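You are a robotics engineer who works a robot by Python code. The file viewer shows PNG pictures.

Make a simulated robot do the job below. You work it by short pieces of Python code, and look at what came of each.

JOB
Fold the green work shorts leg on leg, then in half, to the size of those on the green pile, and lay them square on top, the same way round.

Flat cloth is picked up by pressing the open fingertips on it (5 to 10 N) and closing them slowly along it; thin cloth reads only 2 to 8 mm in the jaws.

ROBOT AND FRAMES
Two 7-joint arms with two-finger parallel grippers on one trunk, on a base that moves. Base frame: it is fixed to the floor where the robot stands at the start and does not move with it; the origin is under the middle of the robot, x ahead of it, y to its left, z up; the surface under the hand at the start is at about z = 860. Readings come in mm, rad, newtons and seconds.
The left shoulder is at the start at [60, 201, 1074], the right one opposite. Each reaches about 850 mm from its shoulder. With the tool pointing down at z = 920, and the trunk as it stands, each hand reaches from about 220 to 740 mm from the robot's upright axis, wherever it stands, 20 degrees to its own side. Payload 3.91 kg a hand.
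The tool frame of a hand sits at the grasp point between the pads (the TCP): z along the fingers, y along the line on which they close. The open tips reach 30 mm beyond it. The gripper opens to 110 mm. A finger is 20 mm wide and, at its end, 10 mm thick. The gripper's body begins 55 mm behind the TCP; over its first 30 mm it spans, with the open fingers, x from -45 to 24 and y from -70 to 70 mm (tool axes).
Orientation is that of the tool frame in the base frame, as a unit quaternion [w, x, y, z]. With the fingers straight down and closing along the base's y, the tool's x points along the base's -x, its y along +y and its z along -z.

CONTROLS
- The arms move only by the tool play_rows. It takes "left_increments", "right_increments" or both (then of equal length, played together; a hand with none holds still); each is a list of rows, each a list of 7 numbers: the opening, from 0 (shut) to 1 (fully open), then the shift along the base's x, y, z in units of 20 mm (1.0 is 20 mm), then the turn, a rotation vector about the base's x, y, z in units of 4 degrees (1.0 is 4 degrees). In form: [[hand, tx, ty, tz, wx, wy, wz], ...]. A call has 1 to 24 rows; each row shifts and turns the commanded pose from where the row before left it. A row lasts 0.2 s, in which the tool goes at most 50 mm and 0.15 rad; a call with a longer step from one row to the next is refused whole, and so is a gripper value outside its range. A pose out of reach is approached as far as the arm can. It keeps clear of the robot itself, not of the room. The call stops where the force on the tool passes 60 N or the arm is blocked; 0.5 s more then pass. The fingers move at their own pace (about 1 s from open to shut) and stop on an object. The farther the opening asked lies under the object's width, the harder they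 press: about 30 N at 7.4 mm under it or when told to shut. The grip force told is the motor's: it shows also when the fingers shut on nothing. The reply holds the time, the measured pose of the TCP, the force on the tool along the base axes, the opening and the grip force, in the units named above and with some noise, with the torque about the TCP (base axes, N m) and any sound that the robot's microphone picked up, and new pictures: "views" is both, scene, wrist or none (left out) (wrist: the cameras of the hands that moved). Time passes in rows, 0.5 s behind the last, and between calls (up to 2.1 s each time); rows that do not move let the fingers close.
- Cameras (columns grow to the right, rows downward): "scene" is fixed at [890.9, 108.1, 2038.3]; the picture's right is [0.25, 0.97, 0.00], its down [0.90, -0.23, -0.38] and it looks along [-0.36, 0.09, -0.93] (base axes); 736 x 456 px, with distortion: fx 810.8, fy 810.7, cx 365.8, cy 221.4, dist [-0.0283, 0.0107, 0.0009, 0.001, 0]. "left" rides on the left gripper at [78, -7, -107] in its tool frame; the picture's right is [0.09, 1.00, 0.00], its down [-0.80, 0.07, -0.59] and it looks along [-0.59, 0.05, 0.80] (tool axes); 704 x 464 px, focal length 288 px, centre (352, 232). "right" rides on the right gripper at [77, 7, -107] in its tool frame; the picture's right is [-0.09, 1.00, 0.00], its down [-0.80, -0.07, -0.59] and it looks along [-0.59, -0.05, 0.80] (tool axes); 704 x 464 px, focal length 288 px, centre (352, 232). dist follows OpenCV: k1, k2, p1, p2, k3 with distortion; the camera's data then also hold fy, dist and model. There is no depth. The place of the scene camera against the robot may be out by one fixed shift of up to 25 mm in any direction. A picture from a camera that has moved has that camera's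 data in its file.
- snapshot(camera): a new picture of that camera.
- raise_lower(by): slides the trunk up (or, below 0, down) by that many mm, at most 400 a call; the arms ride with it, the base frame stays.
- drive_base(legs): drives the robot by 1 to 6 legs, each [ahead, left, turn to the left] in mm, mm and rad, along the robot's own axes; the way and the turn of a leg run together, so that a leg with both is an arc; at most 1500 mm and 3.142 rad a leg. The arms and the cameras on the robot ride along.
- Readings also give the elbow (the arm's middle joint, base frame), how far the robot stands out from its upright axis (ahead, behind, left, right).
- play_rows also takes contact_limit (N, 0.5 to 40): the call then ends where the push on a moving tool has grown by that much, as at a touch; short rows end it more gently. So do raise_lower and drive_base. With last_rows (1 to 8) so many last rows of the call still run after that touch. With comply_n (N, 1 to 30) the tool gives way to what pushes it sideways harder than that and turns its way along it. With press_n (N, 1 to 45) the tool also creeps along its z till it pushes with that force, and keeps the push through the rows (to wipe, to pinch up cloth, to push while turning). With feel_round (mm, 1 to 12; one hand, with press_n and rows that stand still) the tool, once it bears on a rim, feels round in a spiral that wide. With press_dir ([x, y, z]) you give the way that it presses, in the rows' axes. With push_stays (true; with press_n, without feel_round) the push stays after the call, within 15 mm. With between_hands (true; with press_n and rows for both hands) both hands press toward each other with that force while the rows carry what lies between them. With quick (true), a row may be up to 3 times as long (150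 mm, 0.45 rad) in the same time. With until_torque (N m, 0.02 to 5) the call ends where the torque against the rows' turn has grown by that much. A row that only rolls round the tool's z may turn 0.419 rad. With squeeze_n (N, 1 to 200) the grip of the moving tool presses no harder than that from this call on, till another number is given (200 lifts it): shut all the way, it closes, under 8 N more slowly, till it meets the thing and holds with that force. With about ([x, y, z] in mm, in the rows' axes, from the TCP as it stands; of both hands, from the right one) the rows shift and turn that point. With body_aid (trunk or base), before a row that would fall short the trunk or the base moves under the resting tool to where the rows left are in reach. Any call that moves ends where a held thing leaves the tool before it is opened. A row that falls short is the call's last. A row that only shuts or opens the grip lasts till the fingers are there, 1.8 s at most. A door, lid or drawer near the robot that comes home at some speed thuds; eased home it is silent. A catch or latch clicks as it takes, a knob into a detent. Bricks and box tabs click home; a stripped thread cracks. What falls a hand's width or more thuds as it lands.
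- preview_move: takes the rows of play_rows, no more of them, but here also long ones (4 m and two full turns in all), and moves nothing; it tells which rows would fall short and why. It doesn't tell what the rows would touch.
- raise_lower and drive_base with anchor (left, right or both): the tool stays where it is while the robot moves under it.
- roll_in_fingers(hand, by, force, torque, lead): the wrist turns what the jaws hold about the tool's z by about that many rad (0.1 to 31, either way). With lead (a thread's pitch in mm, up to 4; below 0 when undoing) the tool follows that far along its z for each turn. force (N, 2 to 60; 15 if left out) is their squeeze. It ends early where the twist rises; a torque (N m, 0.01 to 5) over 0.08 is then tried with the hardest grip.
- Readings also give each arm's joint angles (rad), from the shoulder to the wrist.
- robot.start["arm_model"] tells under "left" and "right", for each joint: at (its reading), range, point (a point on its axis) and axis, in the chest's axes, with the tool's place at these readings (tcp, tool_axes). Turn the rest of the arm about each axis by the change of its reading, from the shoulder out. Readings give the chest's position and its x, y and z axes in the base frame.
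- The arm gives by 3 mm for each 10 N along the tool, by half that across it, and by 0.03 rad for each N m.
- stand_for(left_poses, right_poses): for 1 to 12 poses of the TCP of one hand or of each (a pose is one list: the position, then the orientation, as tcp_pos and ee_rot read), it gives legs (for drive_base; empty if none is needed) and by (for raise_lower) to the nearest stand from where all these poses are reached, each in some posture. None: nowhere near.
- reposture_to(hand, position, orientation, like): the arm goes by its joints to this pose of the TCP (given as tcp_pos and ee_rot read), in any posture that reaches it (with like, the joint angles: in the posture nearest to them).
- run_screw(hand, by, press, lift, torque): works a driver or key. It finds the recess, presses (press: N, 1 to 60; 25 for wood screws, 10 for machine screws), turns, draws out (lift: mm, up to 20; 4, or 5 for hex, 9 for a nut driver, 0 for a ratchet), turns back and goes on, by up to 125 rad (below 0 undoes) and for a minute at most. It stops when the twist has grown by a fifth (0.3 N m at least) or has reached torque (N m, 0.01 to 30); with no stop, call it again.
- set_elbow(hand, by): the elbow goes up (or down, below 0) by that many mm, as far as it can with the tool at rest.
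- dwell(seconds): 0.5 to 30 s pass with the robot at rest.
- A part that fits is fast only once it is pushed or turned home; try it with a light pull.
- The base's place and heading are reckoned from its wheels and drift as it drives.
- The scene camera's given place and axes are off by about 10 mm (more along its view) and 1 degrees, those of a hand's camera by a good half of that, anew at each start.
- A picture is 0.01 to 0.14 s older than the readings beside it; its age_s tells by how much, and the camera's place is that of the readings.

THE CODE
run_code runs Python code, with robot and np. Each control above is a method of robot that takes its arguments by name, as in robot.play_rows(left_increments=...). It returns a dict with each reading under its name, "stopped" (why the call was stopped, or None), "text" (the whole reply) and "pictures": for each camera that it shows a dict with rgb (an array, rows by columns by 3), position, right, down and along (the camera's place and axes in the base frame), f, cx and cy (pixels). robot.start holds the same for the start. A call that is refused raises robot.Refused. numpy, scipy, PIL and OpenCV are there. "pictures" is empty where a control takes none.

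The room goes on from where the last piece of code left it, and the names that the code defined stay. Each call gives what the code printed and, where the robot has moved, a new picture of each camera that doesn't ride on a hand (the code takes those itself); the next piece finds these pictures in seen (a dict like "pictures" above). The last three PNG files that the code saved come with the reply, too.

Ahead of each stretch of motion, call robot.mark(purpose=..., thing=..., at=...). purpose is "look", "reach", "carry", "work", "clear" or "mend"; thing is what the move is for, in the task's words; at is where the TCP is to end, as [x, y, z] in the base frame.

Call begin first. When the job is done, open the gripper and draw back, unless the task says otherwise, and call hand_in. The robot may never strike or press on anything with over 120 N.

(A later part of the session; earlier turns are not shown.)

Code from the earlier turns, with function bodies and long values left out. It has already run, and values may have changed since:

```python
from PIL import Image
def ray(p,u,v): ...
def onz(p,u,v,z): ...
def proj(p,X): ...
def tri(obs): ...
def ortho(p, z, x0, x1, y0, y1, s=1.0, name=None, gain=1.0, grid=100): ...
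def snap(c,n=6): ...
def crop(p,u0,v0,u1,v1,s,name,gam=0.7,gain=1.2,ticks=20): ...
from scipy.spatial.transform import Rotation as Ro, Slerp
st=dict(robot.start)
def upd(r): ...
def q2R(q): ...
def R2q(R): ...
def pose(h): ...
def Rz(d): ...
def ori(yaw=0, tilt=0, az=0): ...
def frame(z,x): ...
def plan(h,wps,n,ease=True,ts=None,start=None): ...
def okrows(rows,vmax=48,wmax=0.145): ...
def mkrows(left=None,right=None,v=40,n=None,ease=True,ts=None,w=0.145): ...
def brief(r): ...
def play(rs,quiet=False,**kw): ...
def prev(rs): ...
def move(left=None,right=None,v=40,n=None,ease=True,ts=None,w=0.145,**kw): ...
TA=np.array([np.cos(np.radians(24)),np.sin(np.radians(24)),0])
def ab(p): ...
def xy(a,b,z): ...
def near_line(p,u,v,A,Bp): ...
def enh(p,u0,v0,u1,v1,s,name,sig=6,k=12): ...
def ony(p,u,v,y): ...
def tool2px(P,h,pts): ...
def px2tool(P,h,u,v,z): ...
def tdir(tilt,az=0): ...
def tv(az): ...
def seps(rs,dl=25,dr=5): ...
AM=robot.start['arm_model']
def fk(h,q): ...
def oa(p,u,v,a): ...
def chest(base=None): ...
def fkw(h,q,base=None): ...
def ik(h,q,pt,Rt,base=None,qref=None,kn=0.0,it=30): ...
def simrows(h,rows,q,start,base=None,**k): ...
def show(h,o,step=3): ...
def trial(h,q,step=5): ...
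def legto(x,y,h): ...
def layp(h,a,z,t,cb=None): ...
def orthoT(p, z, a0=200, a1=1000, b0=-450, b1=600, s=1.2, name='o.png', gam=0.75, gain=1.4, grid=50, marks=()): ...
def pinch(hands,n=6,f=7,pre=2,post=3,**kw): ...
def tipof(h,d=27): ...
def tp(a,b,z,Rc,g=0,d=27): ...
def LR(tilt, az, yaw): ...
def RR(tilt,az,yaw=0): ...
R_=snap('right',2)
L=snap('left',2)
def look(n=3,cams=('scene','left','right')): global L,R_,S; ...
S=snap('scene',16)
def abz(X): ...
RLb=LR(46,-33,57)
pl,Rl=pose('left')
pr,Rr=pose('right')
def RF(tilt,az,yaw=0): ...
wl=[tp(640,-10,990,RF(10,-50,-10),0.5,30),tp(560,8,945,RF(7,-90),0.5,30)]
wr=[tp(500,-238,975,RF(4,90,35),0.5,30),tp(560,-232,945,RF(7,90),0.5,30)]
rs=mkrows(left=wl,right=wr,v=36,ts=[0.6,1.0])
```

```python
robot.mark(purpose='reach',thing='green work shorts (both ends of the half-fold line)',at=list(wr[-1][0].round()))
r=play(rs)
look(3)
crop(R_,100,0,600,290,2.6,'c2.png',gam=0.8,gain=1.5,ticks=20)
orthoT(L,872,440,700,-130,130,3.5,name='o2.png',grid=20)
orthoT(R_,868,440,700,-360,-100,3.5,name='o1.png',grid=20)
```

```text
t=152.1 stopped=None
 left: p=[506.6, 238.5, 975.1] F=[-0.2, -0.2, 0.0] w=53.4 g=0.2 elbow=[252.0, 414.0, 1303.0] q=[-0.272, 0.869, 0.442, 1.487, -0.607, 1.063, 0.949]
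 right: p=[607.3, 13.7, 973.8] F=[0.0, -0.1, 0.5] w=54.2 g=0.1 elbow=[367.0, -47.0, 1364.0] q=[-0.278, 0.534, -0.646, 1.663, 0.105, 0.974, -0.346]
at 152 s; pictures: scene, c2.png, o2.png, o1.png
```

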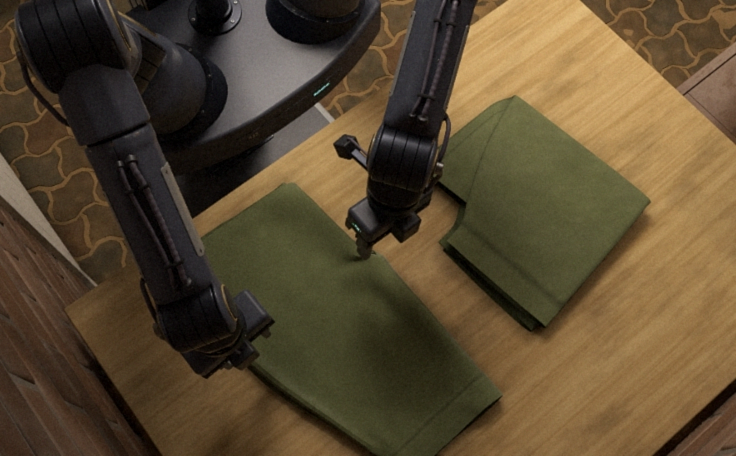

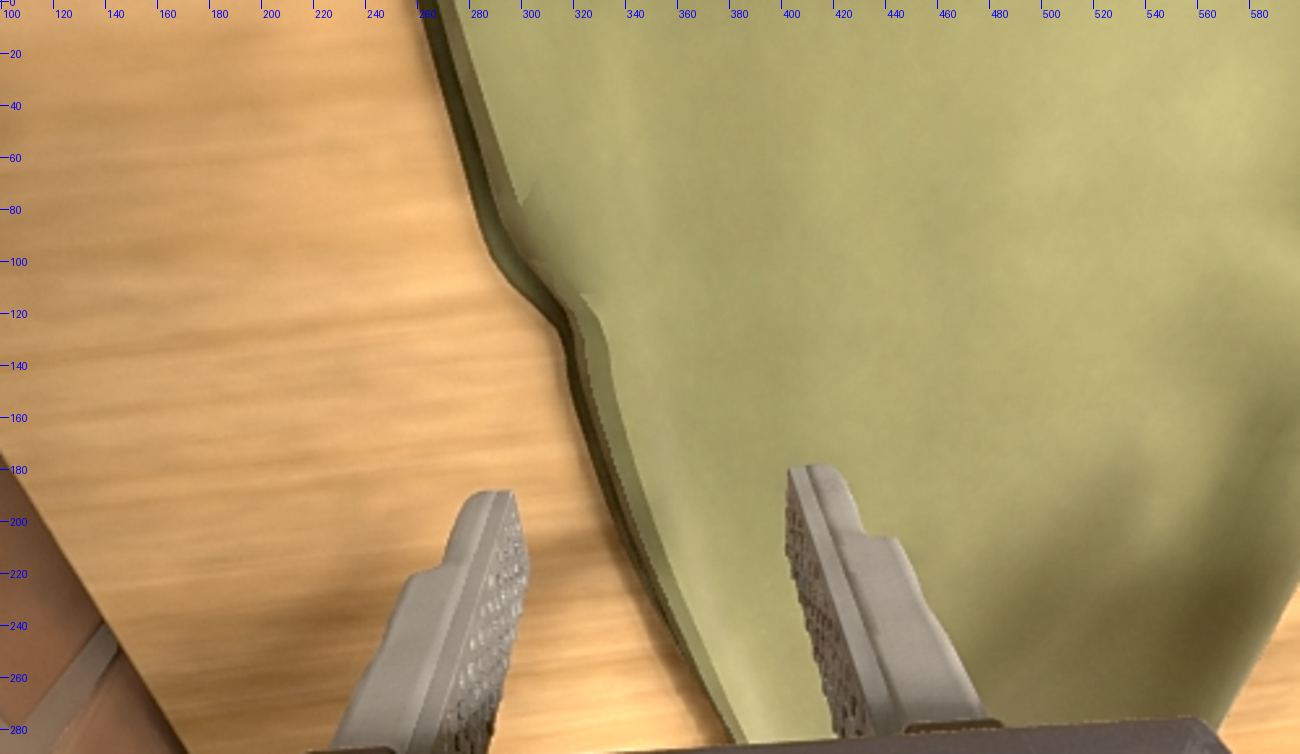

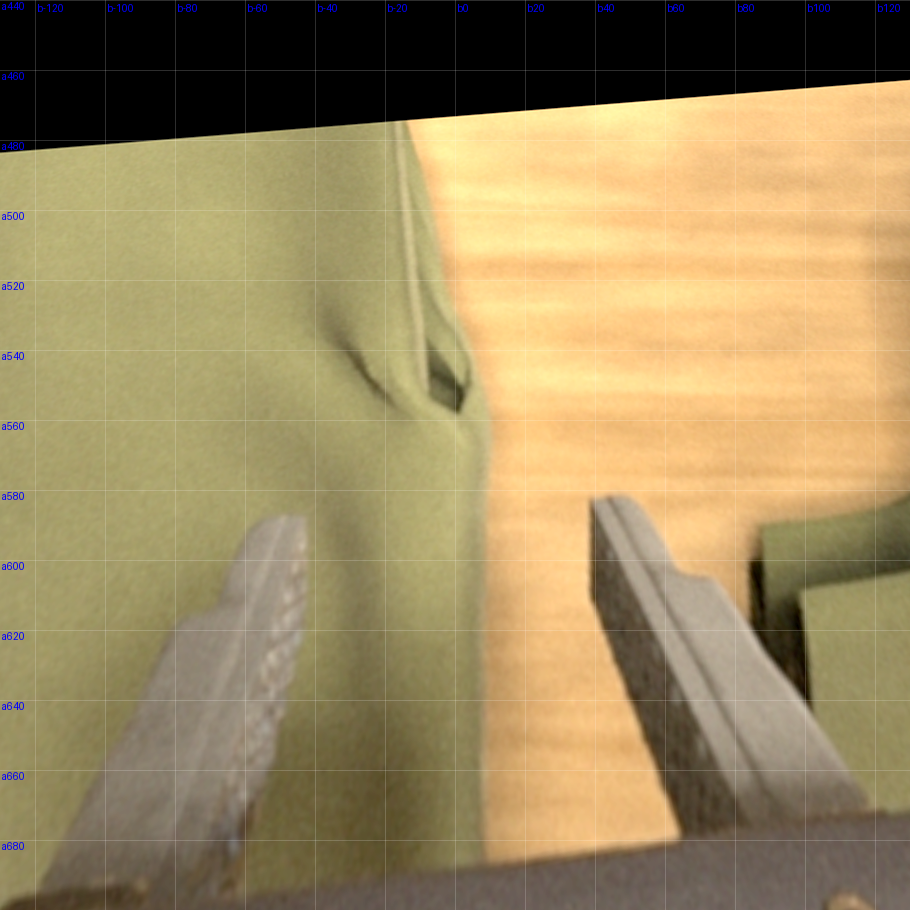

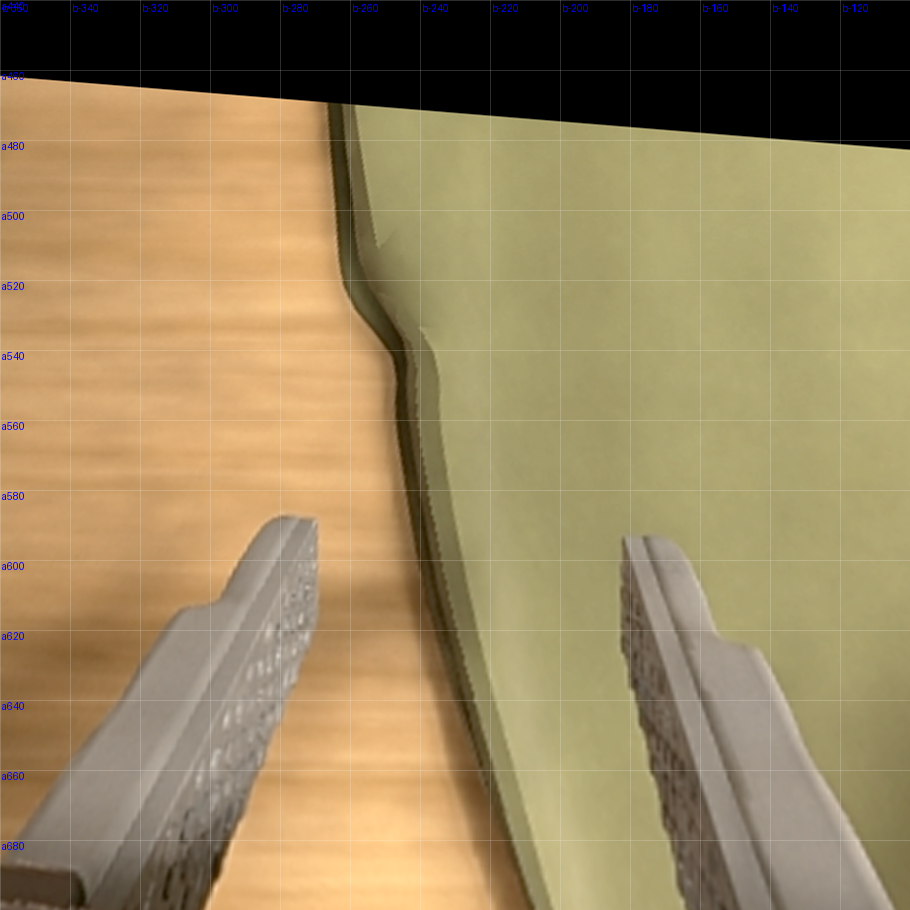

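```python
gL,gR=0.37,0.40
robot.mark(purpose='reach',thing='green work shorts (both ends of the half-fold line)',at=list(tp(552,-231,864,RF(7,90),0,30)[0].round()))
r=move(left=[tp(558,-4,878,RF(7,-90),gL,30)],right=[tp(552,-231,878,RF(7,90),gR,30)],v=22,quiet=True)
r=move(left=[tp(558,-4,861,RF(7,-90),gL,30)],right=[tp(552,-231,861,RF(7,90),gR,30)],v=2.5,ease=False,contact_limit=4)
print(abz(tipof('left',30)),abz(tipof('right',30)))
look(2)
crop(R_,220,100,480,280,4.5,'c2.png',gam=0.8,gain=1.5,ticks=20)
crop(L,220,100,480,280,4.5,'c1.png',gam=0.8,gain=1.5,ticks=20)
```

```text
t=155.6 stopped=stopped in row 8 (right hand): the force on the tool changed by as much as was asked; the commanded pose now lies on the row's line, as far along as the tool got
 left: p=[510.5, 226.5, 894.0] F=[-0.2, -0.2, 0.2] w=40.2 g=0.1 elbow=[287.0, 405.0, 1268.9] q=[-0.279, 1.018, 0.375, 1.517, -0.693, 0.887, 1.018]
 right: p=[599.5, 10.1, 893.9] F=[0.1, -0.3, 0.6] w=44.5 g=0.0 elbow=[405.0, -37.0, 1337.0] q=[-0.152, 0.66, -0.571, 1.752, 0.185, 0.742, -0.436]
[559.  -4. 864.] [ 552. -231.  864.]
at 156 s; pictures: scene, c2.png, c1.png
```

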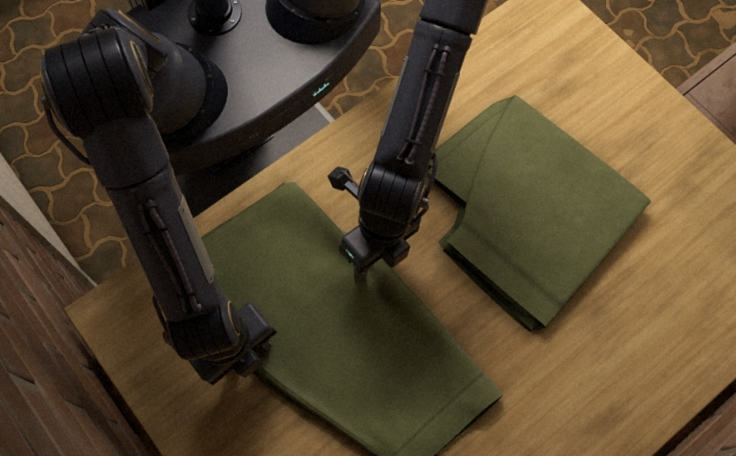

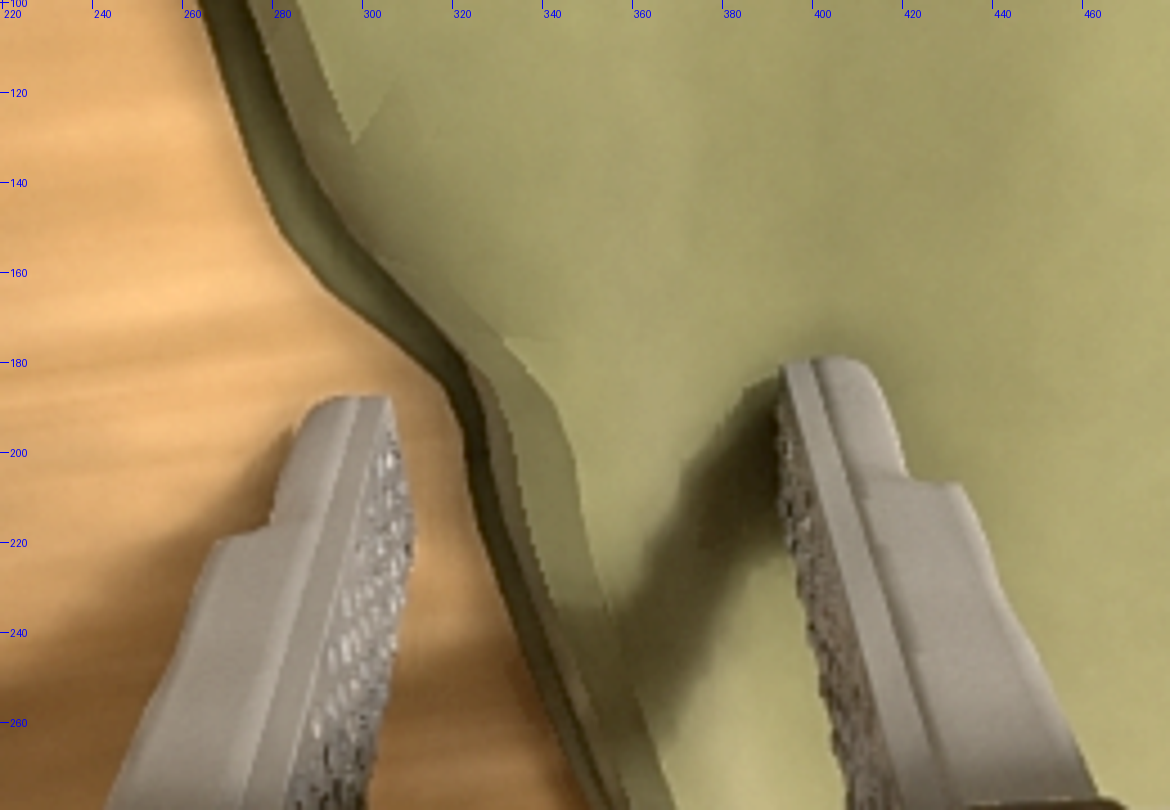

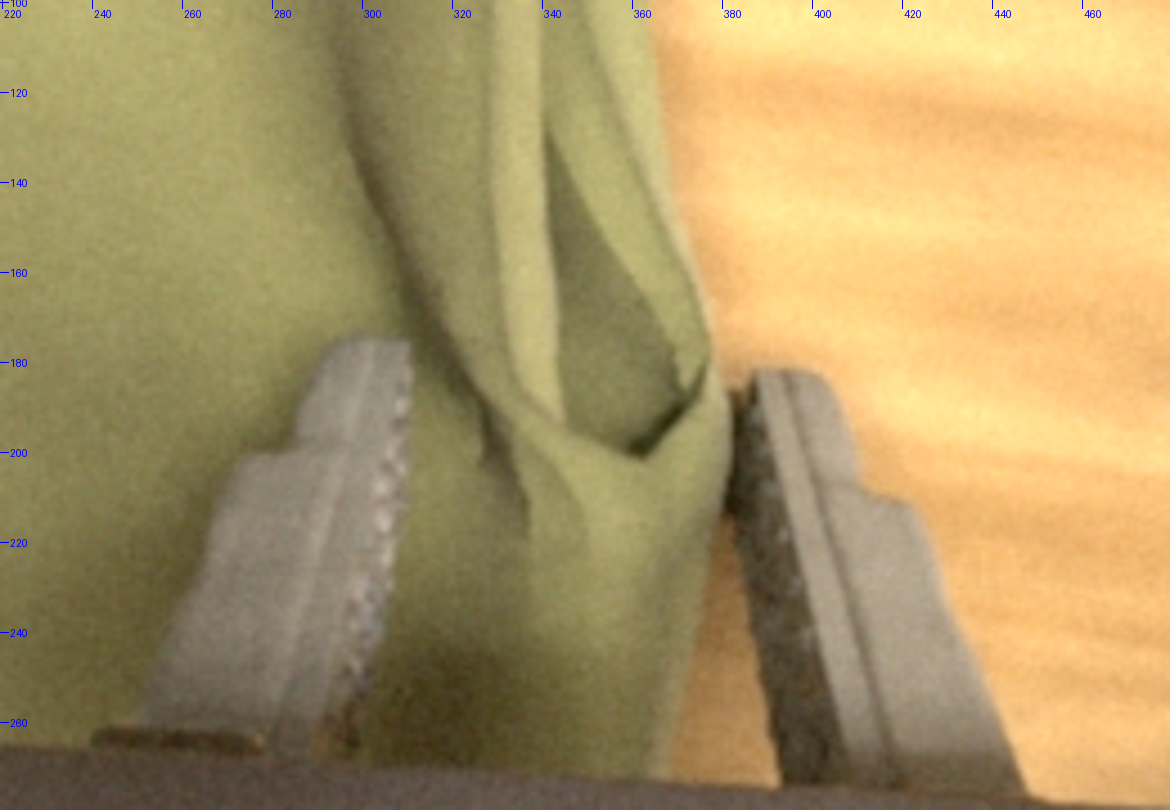

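```python
robot.mark(purpose='work',thing='green work shorts (pinch both edges at the fold line)',at=list(tp(552,-215,864,RF(14,90),0,30)[0].round()))
zl=tipof('left',30)[2]; zr=tipof('right',30)[2]
rs=mkrows(left=[tp(559,-16,zl,RF(12,-90),0.115,30)],right=[tp(552,-216,zr,RF(14,90),0.115,30)],n=8,ease=False)
for h,g in (('left',gL),('right',gR)):
    rs[h]=[[g,0,0,0,0,0,0]]*2+rs[h]+[[0,0,0,0,0,0,0]]*3
r=play(rs,press_n=5,press_dir=[0,0,-1])
print(abz(tipof('left',30)),abz(tipof('right',30)))
look(2)
crop(R_,220,100,480,280,4.5,'c2.png',gam=0.8,gain=1.5,ticks=20)
crop(L,220,100,480,280,4.5,'c1.png',gam=0.8,gain=1.5,ticks=20)
```

```text
t=163.1 stopped=None
 left: p=[513.4, 218.4, 893.2] F=[-0.5, 1.1, 5.0] w=7.4 g=13.2 elbow=[286.0, 415.0, 1264.0] q=[-0.239, 1.019, 0.407, 1.536, -0.672, 0.815, 0.986]
 right: p=[594.1, 21.0, 892.9] F=[-0.6, -1.8, 5.6] w=3.8 g=29.7 elbow=[414.0, -55.0, 1331.0] q=[-0.049, 0.653, -0.48, 1.728, 0.269, 0.801, -0.525]
[558. -16. 864.] [ 551. -215.  864.]
at 163 s; pictures: scene, c2.png, c1.png
```

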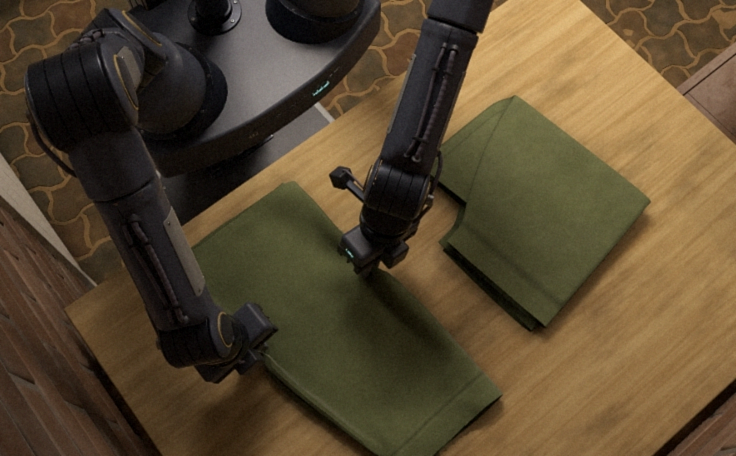

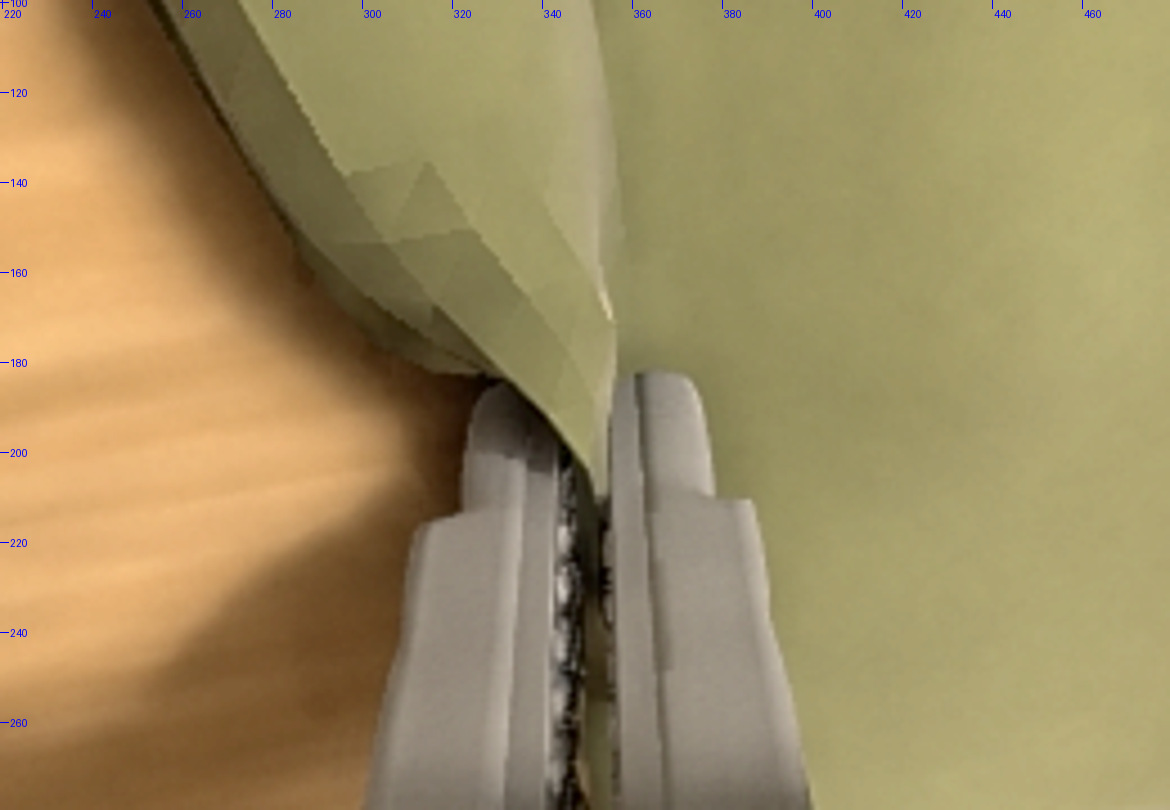

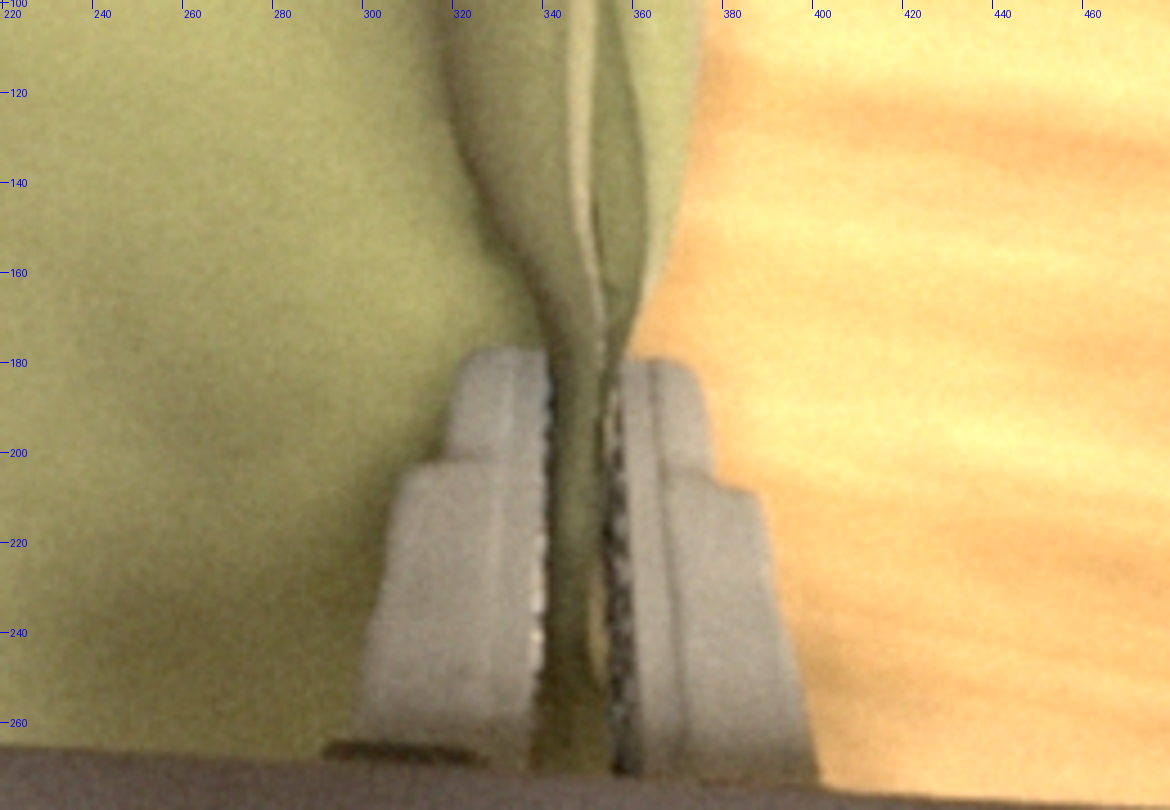

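```python
robot.mark(purpose='work',thing='green work shorts (fold in half by lifting the middle)',at=list(tp(552,-215,935,RF(14,90),0,30)[0].round()))
r=move(left=[tp(558,-16,935,RF(12,-90),0,30)],right=[tp(551,-215,935,RF(14,90),0,30)],v=18)
look(3)
crop(R_,100,0,600,290,2.6,'c2.png',gam=0.8,gain=1.5,ticks=20)
crop(L,100,0,600,290,2.6,'c1.png',gam=0.8,gain=1.5,ticks=20)
crop(S,130,170,520,456,3.2,'c3.png',gam=0.7,gain=1.7,ticks=20)
```

```text
t=164.7 stopped=None
 left: p=[514.5, 217.6, 962.7] F=[0.0, -0.6, -0.9] w=6.4 g=10.0 elbow=[261.0, 416.0, 1295.0] q=[-0.26, 0.906, 0.459, 1.496, -0.592, 0.967, 0.953]
 right: p=[594.2, 20.8, 963.1] F=[0.1, -0.1, -0.4] w=3.5 g=30.0 elbow=[374.0, -67.0, 1361.0] q=[-0.157, 0.511, -0.532, 1.698, 0.18, 0.963, -0.415]
at 165 s; pictures: scene, c2.png, c1.png, c3.png
```

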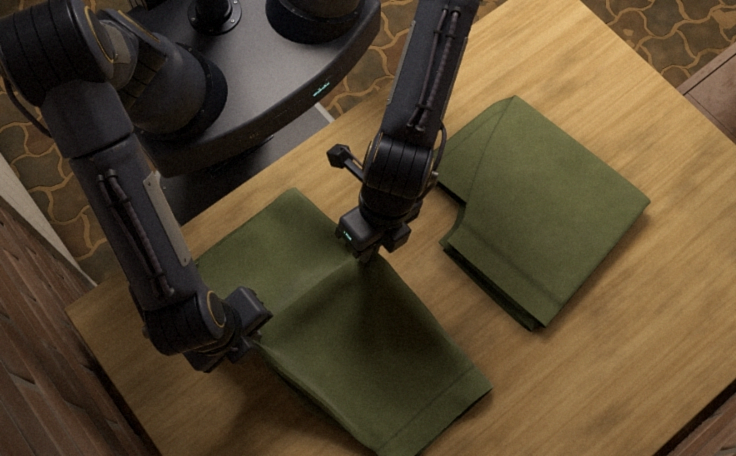

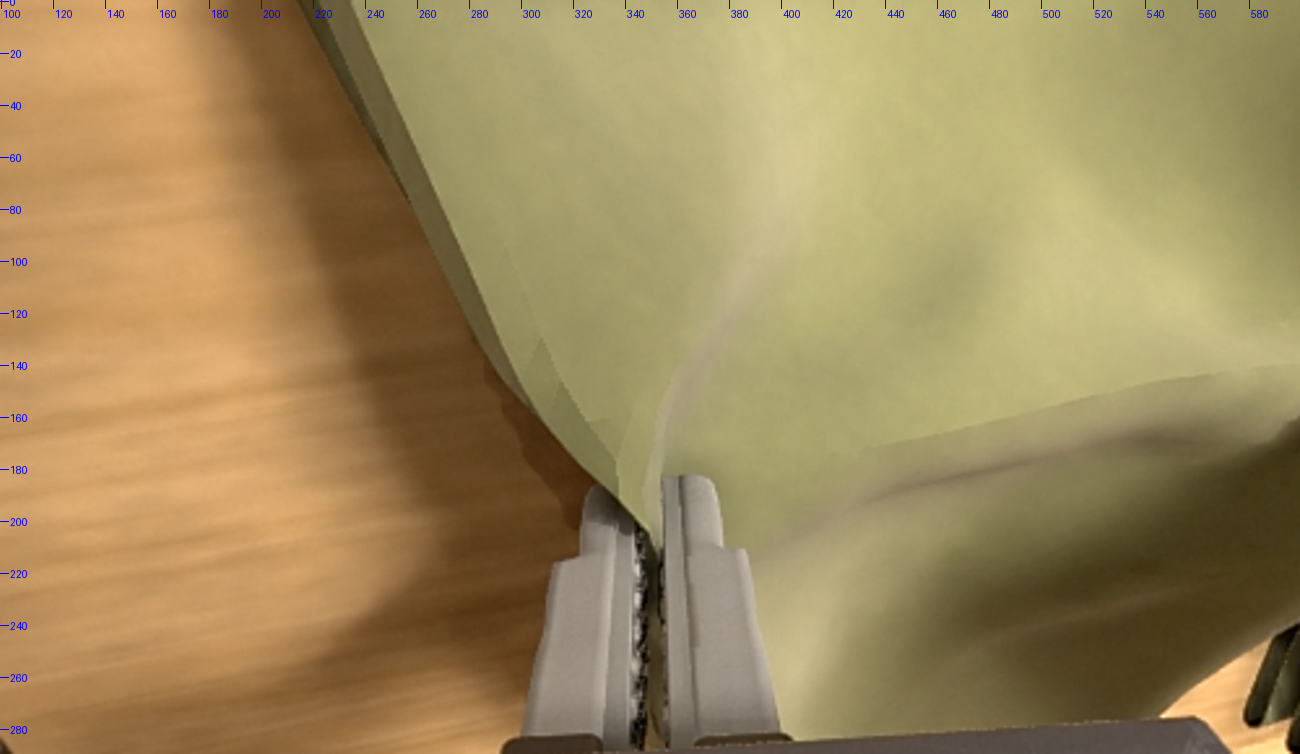

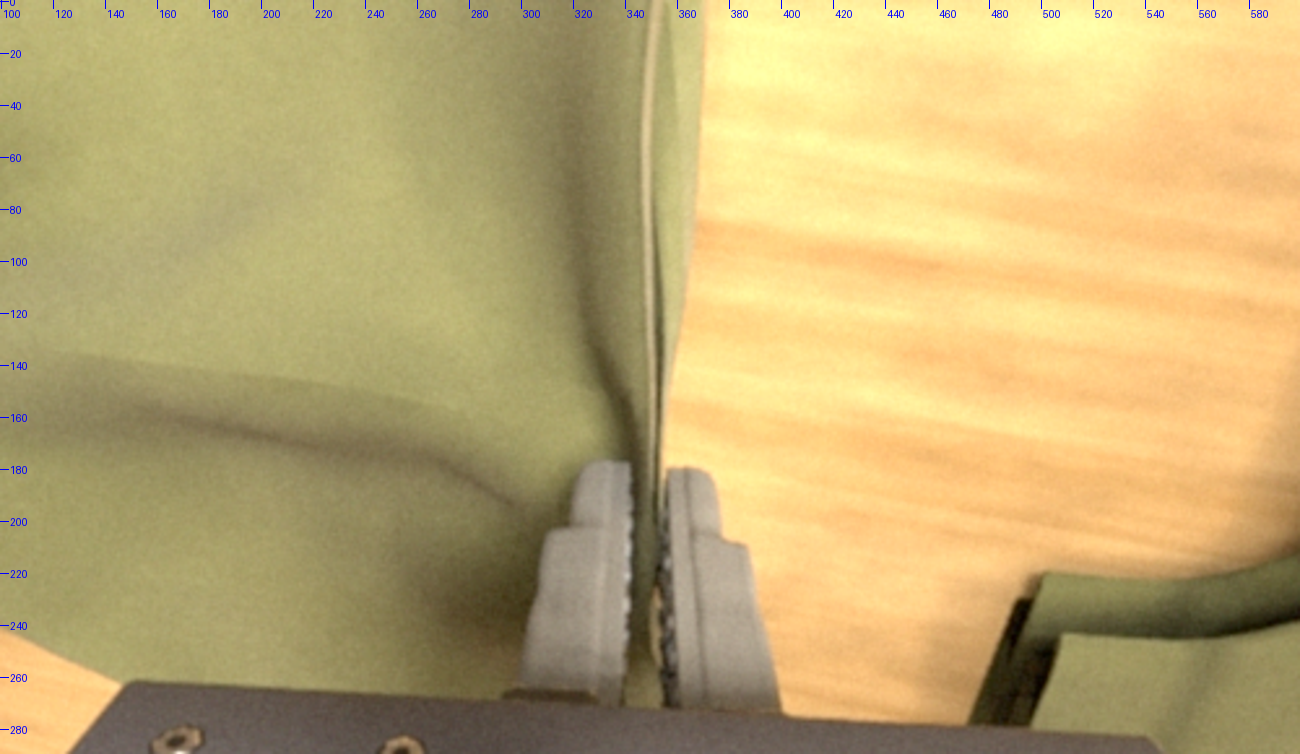

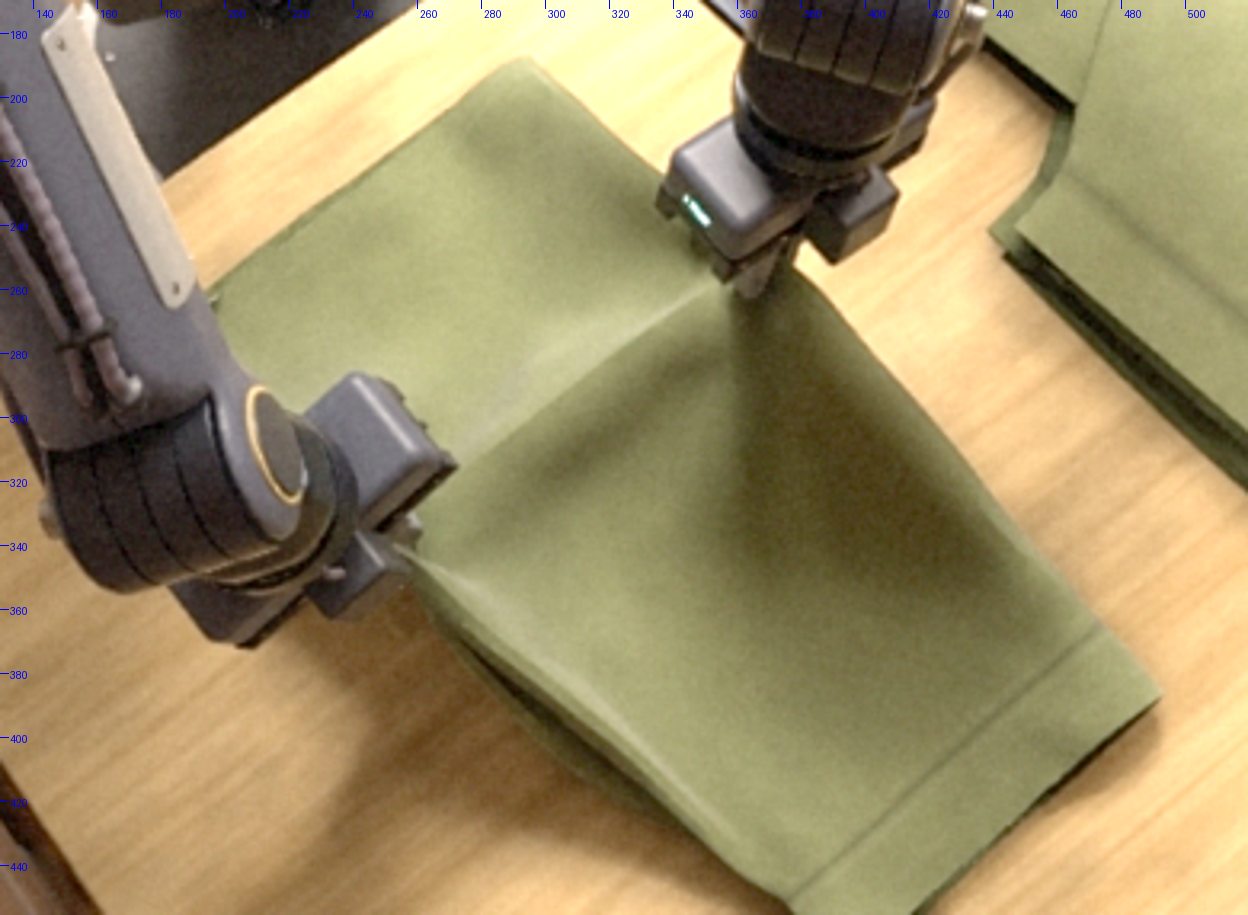

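```python
PF=np.array([748.,388]); PAZ=8.2
def lay(h,back,z,tilt,lean=12,sep=205,F=None,paz=None):
    F=PF if F is None else F; paz=PAZ if paz is None else paz
    f=np.array([np.cos(np.radians(paz)),np.sin(np.radians(paz))]); u=np.array([-f[1],f[0]])
    q=F-(31 if h=='left' else 31+sep)*f-back*u
    base=ori(24+paz-90,lean,24+paz+(180 if h=='left' else 0))
    Rt=Ro.from_rotvec(-tv(paz)*np.radians(tilt))*base
    return tp(q[0],q[1],z,Rt,0,30)
print(lay('left',0,915,40)[1].as_matrix().round(2), tv(PAZ-90).round(2))
def segd(p1,p2,q1,q2):
    s=np.linspace(0,1,15)[:,None]; A=p1+(p2-p1)*s; B=q1+(q2-q1)*s
    return np.linalg.norm(A[:,None]-B[None],axis=2).min()
def armgap(ol,orr):
    g=[]
    for (ql,_,pl_),(qr,_,pr_) in zip(ol,orr):
        g.append(min(segd(pl_[i],pl_[j],pr_[k],pr_[m]) for i,j in((1,3),(3,5),(5,6)) for k,m in((1,3),(3,5),(5,6))))
    return np.round(g)
def test(Ba,Bb,Bh,t0=42,t1=32):
    Bf=tuple(xy(Ba,Bb,0)[:2])+(np.radians(24+Bh),1146.)
    bx,by,bh=st['robot x, y, heading']; B0=(bx,by,bh,1146.)
    D=Rz(np.degrees(bh-Bf[2])); out={}; pre={}
    for h in('left','right'):
        p,Rc,_=lay(h,325,1190,t0)
        pp=D.apply(p-np.array([Bf[0],Bf[1],0]))+np.array([bx,by,0]); Rp=D*Rc; pre[h]=(pp,Rp,0)
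        p0,Rq=pose(h); p0=p0+[0,0,1146-st['chest position'][2]]
        rows=plan(h,[(p0+[0,0,130],None,0),(pp,Rp,0)],20,start=(p0,Rq))
        o1=simrows(h,rows,st[h+'_joint angles'],(p0,Rq),B0)
        rows=plan(h,[lay(h,0,915,t1)],12,start=(p,Rc))
        o2=simrows(h,rows,o1[-1][0],(p,Rc),Bf); out[h]=(o1,o2)
        print(h,'pre',abz(pp),'maxerr',round(max(x[1] for x in o1+o2),1)); show(h,o2,6)
    print('gaps',armgap(out['left'][0],out['right'][0]).min(),armgap(out['left'][1],out['right'][1]))
    return Bf,pre
Bf,pre=test(20,430,-45)
```

```text
[[-0.41  0.9   0.16]
 [ 0.65  0.41 -0.64]
 [-0.64 -0.16 -0.75]] [ 0.53 -0.85  0.  ]
left pre [ 864.  349. 1212.] maxerr 309.4
left 0 [-0.05  1.42  0.75  0.03 -0.54  2.01 -1.21] err 260.1 elbow [441. 297.] 1201.0 wrist [654.  73.] 1247.0
left 6 [ 0.84  0.97  0.87  0.93 -0.4   1.19 -1.02] err 0.0 elbow [519. 584.] 1254.0 wrist [765. 397.] 1209.0
left 11 [ 1.14  1.    0.85  1.14 -0.43  1.07 -1.22] err 0.0 elbow [503. 663.] 1228.0 wrist [748. 511.] 1110.0
right pre [ 733.  175. 1212.] maxerr 0.0
right 0 [-0.97  1.18 -0.67  0.73 -0.3   1.12  1.28] err 0.0 elbow [184. 261.] 1354.0 wrist [488. 192.] 1349.0
right 6 [-1.27  1.34 -0.63  1.06 -0.24  0.94  1.67] err 0.0 elbow [177. 367.] 1328.0 wrist [465. 354.] 1210.0
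right 11 [-1.4   1.57 -0.55  0.96 -0.16  0.95  1.9 ] err 0.0 elbow [179. 428.] 1261.0 wrist [449. 468.] 1110.0
gaps 96.0 [ 90. 104. 164. 204. 213. 217. 205. 185. 165. 147. 132. 122.]
at 165 s; pictures: none, as the robot has not moved
```

```python
import inspect
d=look(3)
Image.fromarray(S['rgb']).resize((1472,912),Image.BICUBIC).save('s.png')
Image.fromarray(np.hstack([L['rgb'],R_['rgb']])).save('w.png')
orthoT(S,870,name='o.png')
```

```text
at 165 s; pictures: s.png, w.png, o.png
```

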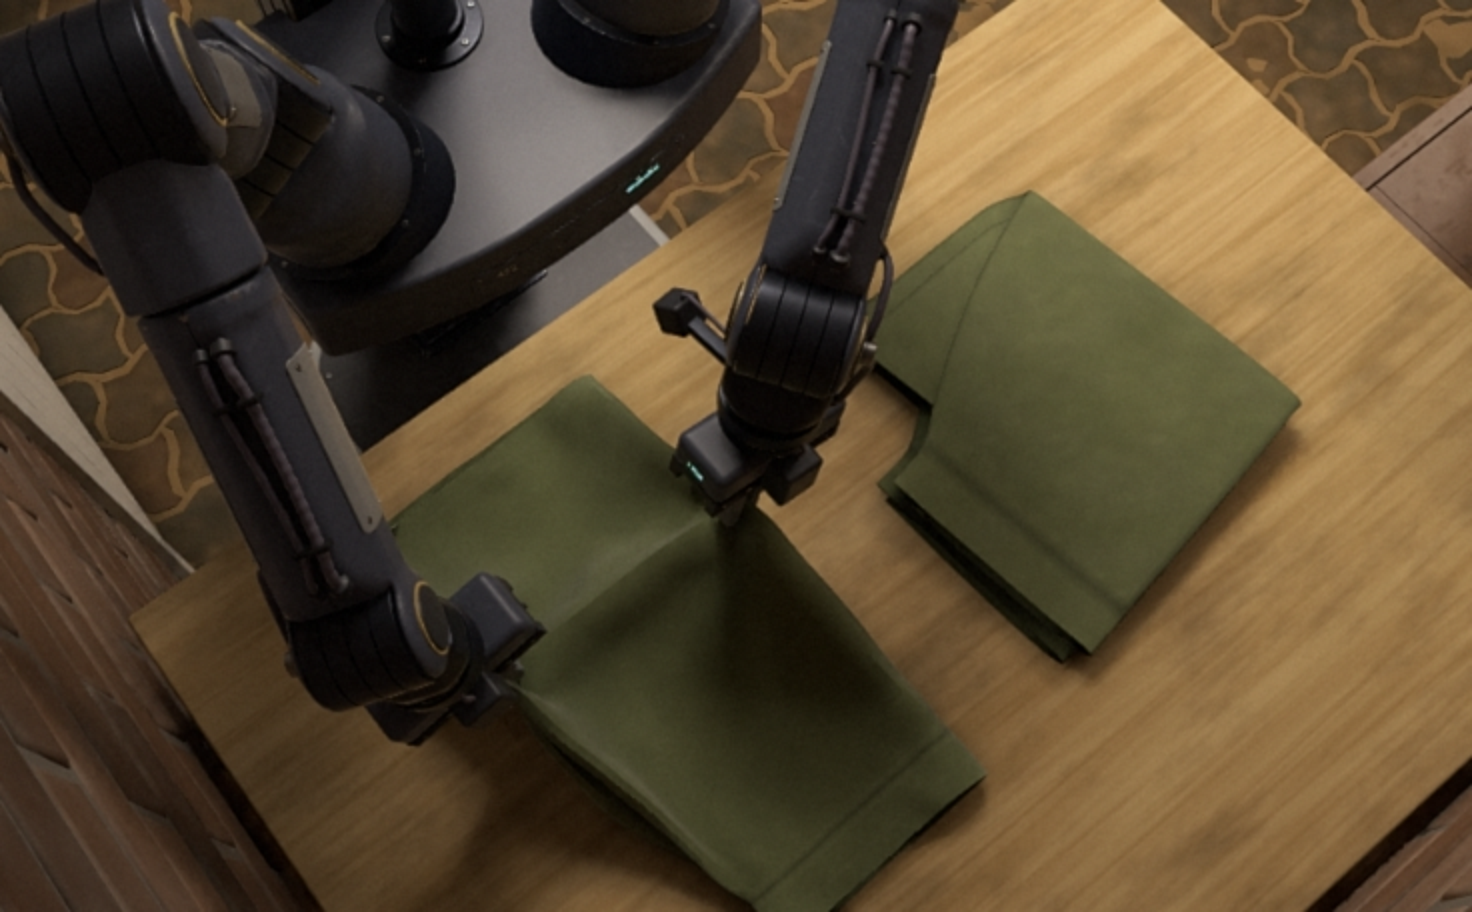

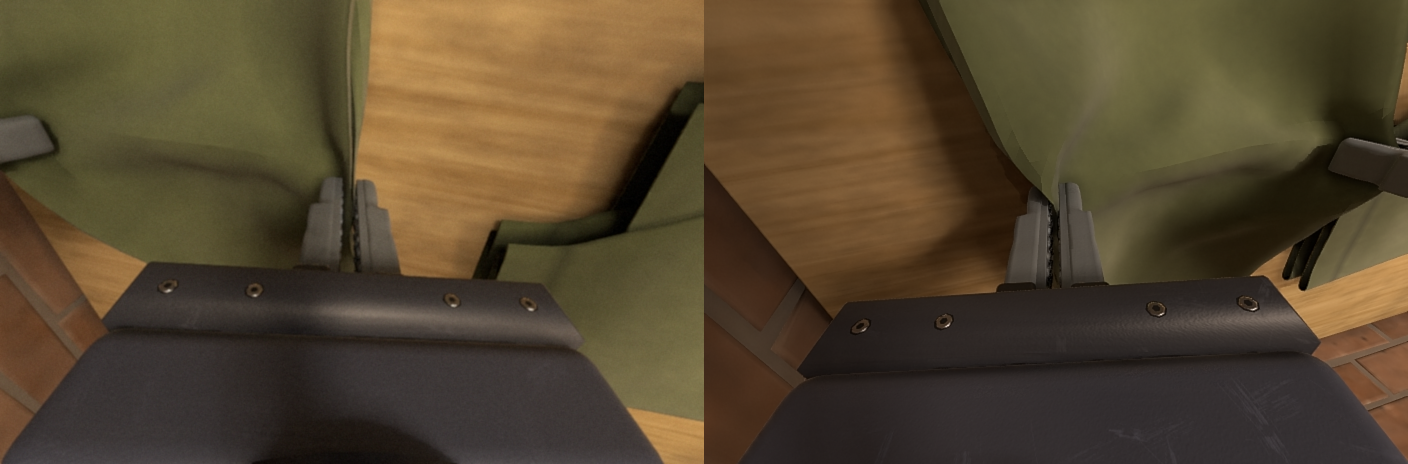

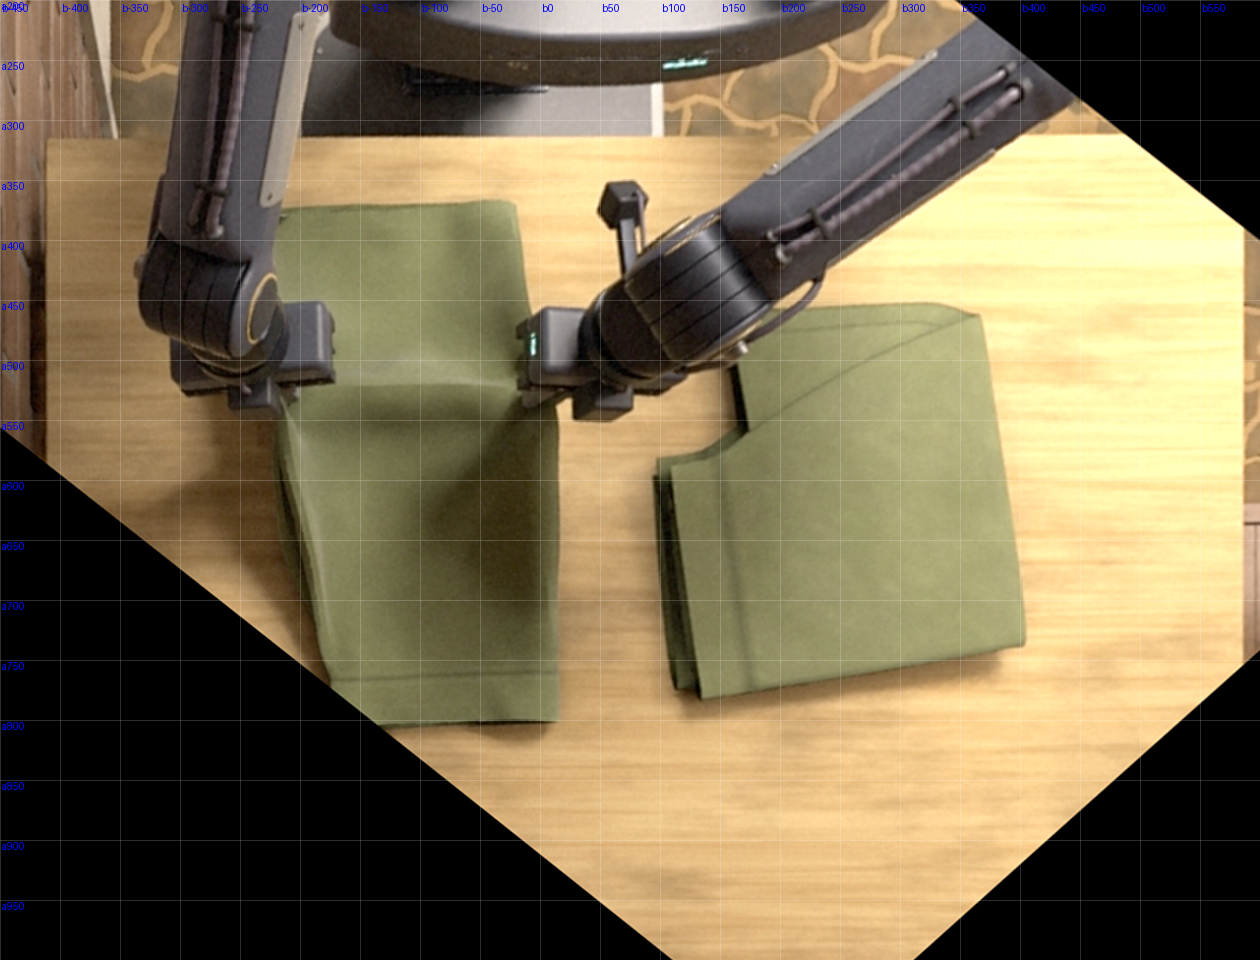

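```python
import time, itertools
RG={h:np.array(AM[h]['range']) for h in('left','right')}
PATH=[(285,1190),(200,1100),(130,1045),(75,995),(30,945),(0,915)]
def laywps(h,t0,t1,lean,path=PATH,**k):
    n=len(path); return [lay(h,b,z,t0+(t1-t0)*i/(n-1),lean,**k) for i,(b,z) in enumerate(path)]
def simarm(h,Ba,Bb,Bh,t0,t1,lean,zc=1146.):
    Bf=tuple(xy(Ba,Bb,0)[:2])+(np.radians(24+Bh),zc)
    bx,by,bh=st['robot x, y, heading']; B0=(bx,by,bh,zc)
    D=Rz(np.degrees(bh-Bf[2])); W=laywps(h,t0,t1,lean)
    p,Rc,_=W[0]
    pp=D.apply(p-np.array([Bf[0],Bf[1],0]))+np.array([bx,by,0]); Rp=D*Rc
    p0,Rq=pose(h); p0=p0+[0,0,zc-st['chest position'][2]]
    rows=plan(h,[(p0+[0,0,130],None,0),(pp,Rp,0)],14,start=(p0,Rq))
    o1=simrows(h,rows,st[h+'_joint angles'],(p0,Rq),B0)
    rows=plan(h,W[1:],8,start=(p,Rc))
    o2=simrows(h,rows,o1[-1][0],(p,Rc),Bf)
    Q=np.array([x[0] for x in o1+o2]); mar=np.minimum(Q-RG[h][:,0],RG[h][:,1]-Q).min(0)
    return o1,o2,max(x[1] for x in o1+o2),mar,(pp,Rp,0)
t=time.time()
for Ba,Bb,Bh in [(40,400,-45),(40,340,-45),(55,330,-35),(55,280,-35),(65,280,-25),(30,400,-55),(30,340,-55)]:
    a=simarm('left',Ba,Bb,Bh,50,32,4); b=simarm('right',Ba,Bb,Bh,40,25,12)
    print((Ba,Bb,Bh),'L',round(a[2],1),a[3].round(2),'R',round(b[2],1),b[3].round(2),'gap',armgap(a[0],b[0]).min(),armgap(a[1],b[1]))
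print(time.time()-t)
```

```text
(40, 400, -45) L 0.0 [0.96 1.17 1.58 0.74 2.27 0.72 1.81] R 0.0 [0.85 0.57 1.94 0.83 2.47 0.69 1.07] gap 236.0 [237. 237. 235. 227. 195. 167. 145. 132.]
(40, 340, -45) L 0.0 [0.84 1.18 1.57 0.89 2.28 0.72 1.65] R 0.0 [0.81 0.5  1.98 0.81 2.42 0.7  0.99] gap 228.0 [227. 224. 220. 195. 162. 134. 113. 101.]
(55, 330, -35) L 0.0 [1.05 1.12 1.54 0.81 2.29 0.71 1.77] R 0.0 [0.87 0.59 1.93 0.95 2.37 0.69 0.9 ] gap 233.0 [233. 231. 228. 220. 190. 163. 143. 131.]
(55, 280, -35) L 0.0 [0.96 1.13 1.52 0.9  2.29 0.71 1.66] R 0.0 [0.85 0.5  1.97 0.83 2.35 0.68 0.85] gap 225.0 [223. 220. 214. 193. 163. 138. 119. 107.]
(65, 280, -25) L 0.0 [1.21 1.04 1.53 0.76 2.28 0.71 1.75] R 0.0 [0.92 0.6  1.91 0.93 2.3  0.68 0.77] gap 225.0 [225. 223. 219. 212. 191. 168. 151. 140.]
(30, 400, -55) L 0.0 [0.73 1.18 1.64 0.86 2.27 0.73 1.61] R 0.0 [0.79 0.49 1.99 0.49 2.5  0.7  1.14] gap 229.0 [228. 226. 222. 190. 157. 128. 106.  93.]
(30, 340, -55) L 0.0 [0.67 1.19 1.71 0.97 2.28 0.72 1.41] R 0.0 [0.75 0.4  1.99 0.48 2.44 0.67 1.07] gap 211.0 [208. 204. 185. 152. 119.  92.  71.  59.]
0.5796175003051758
at 165 s; pictures: none, as the robot has not moved
```

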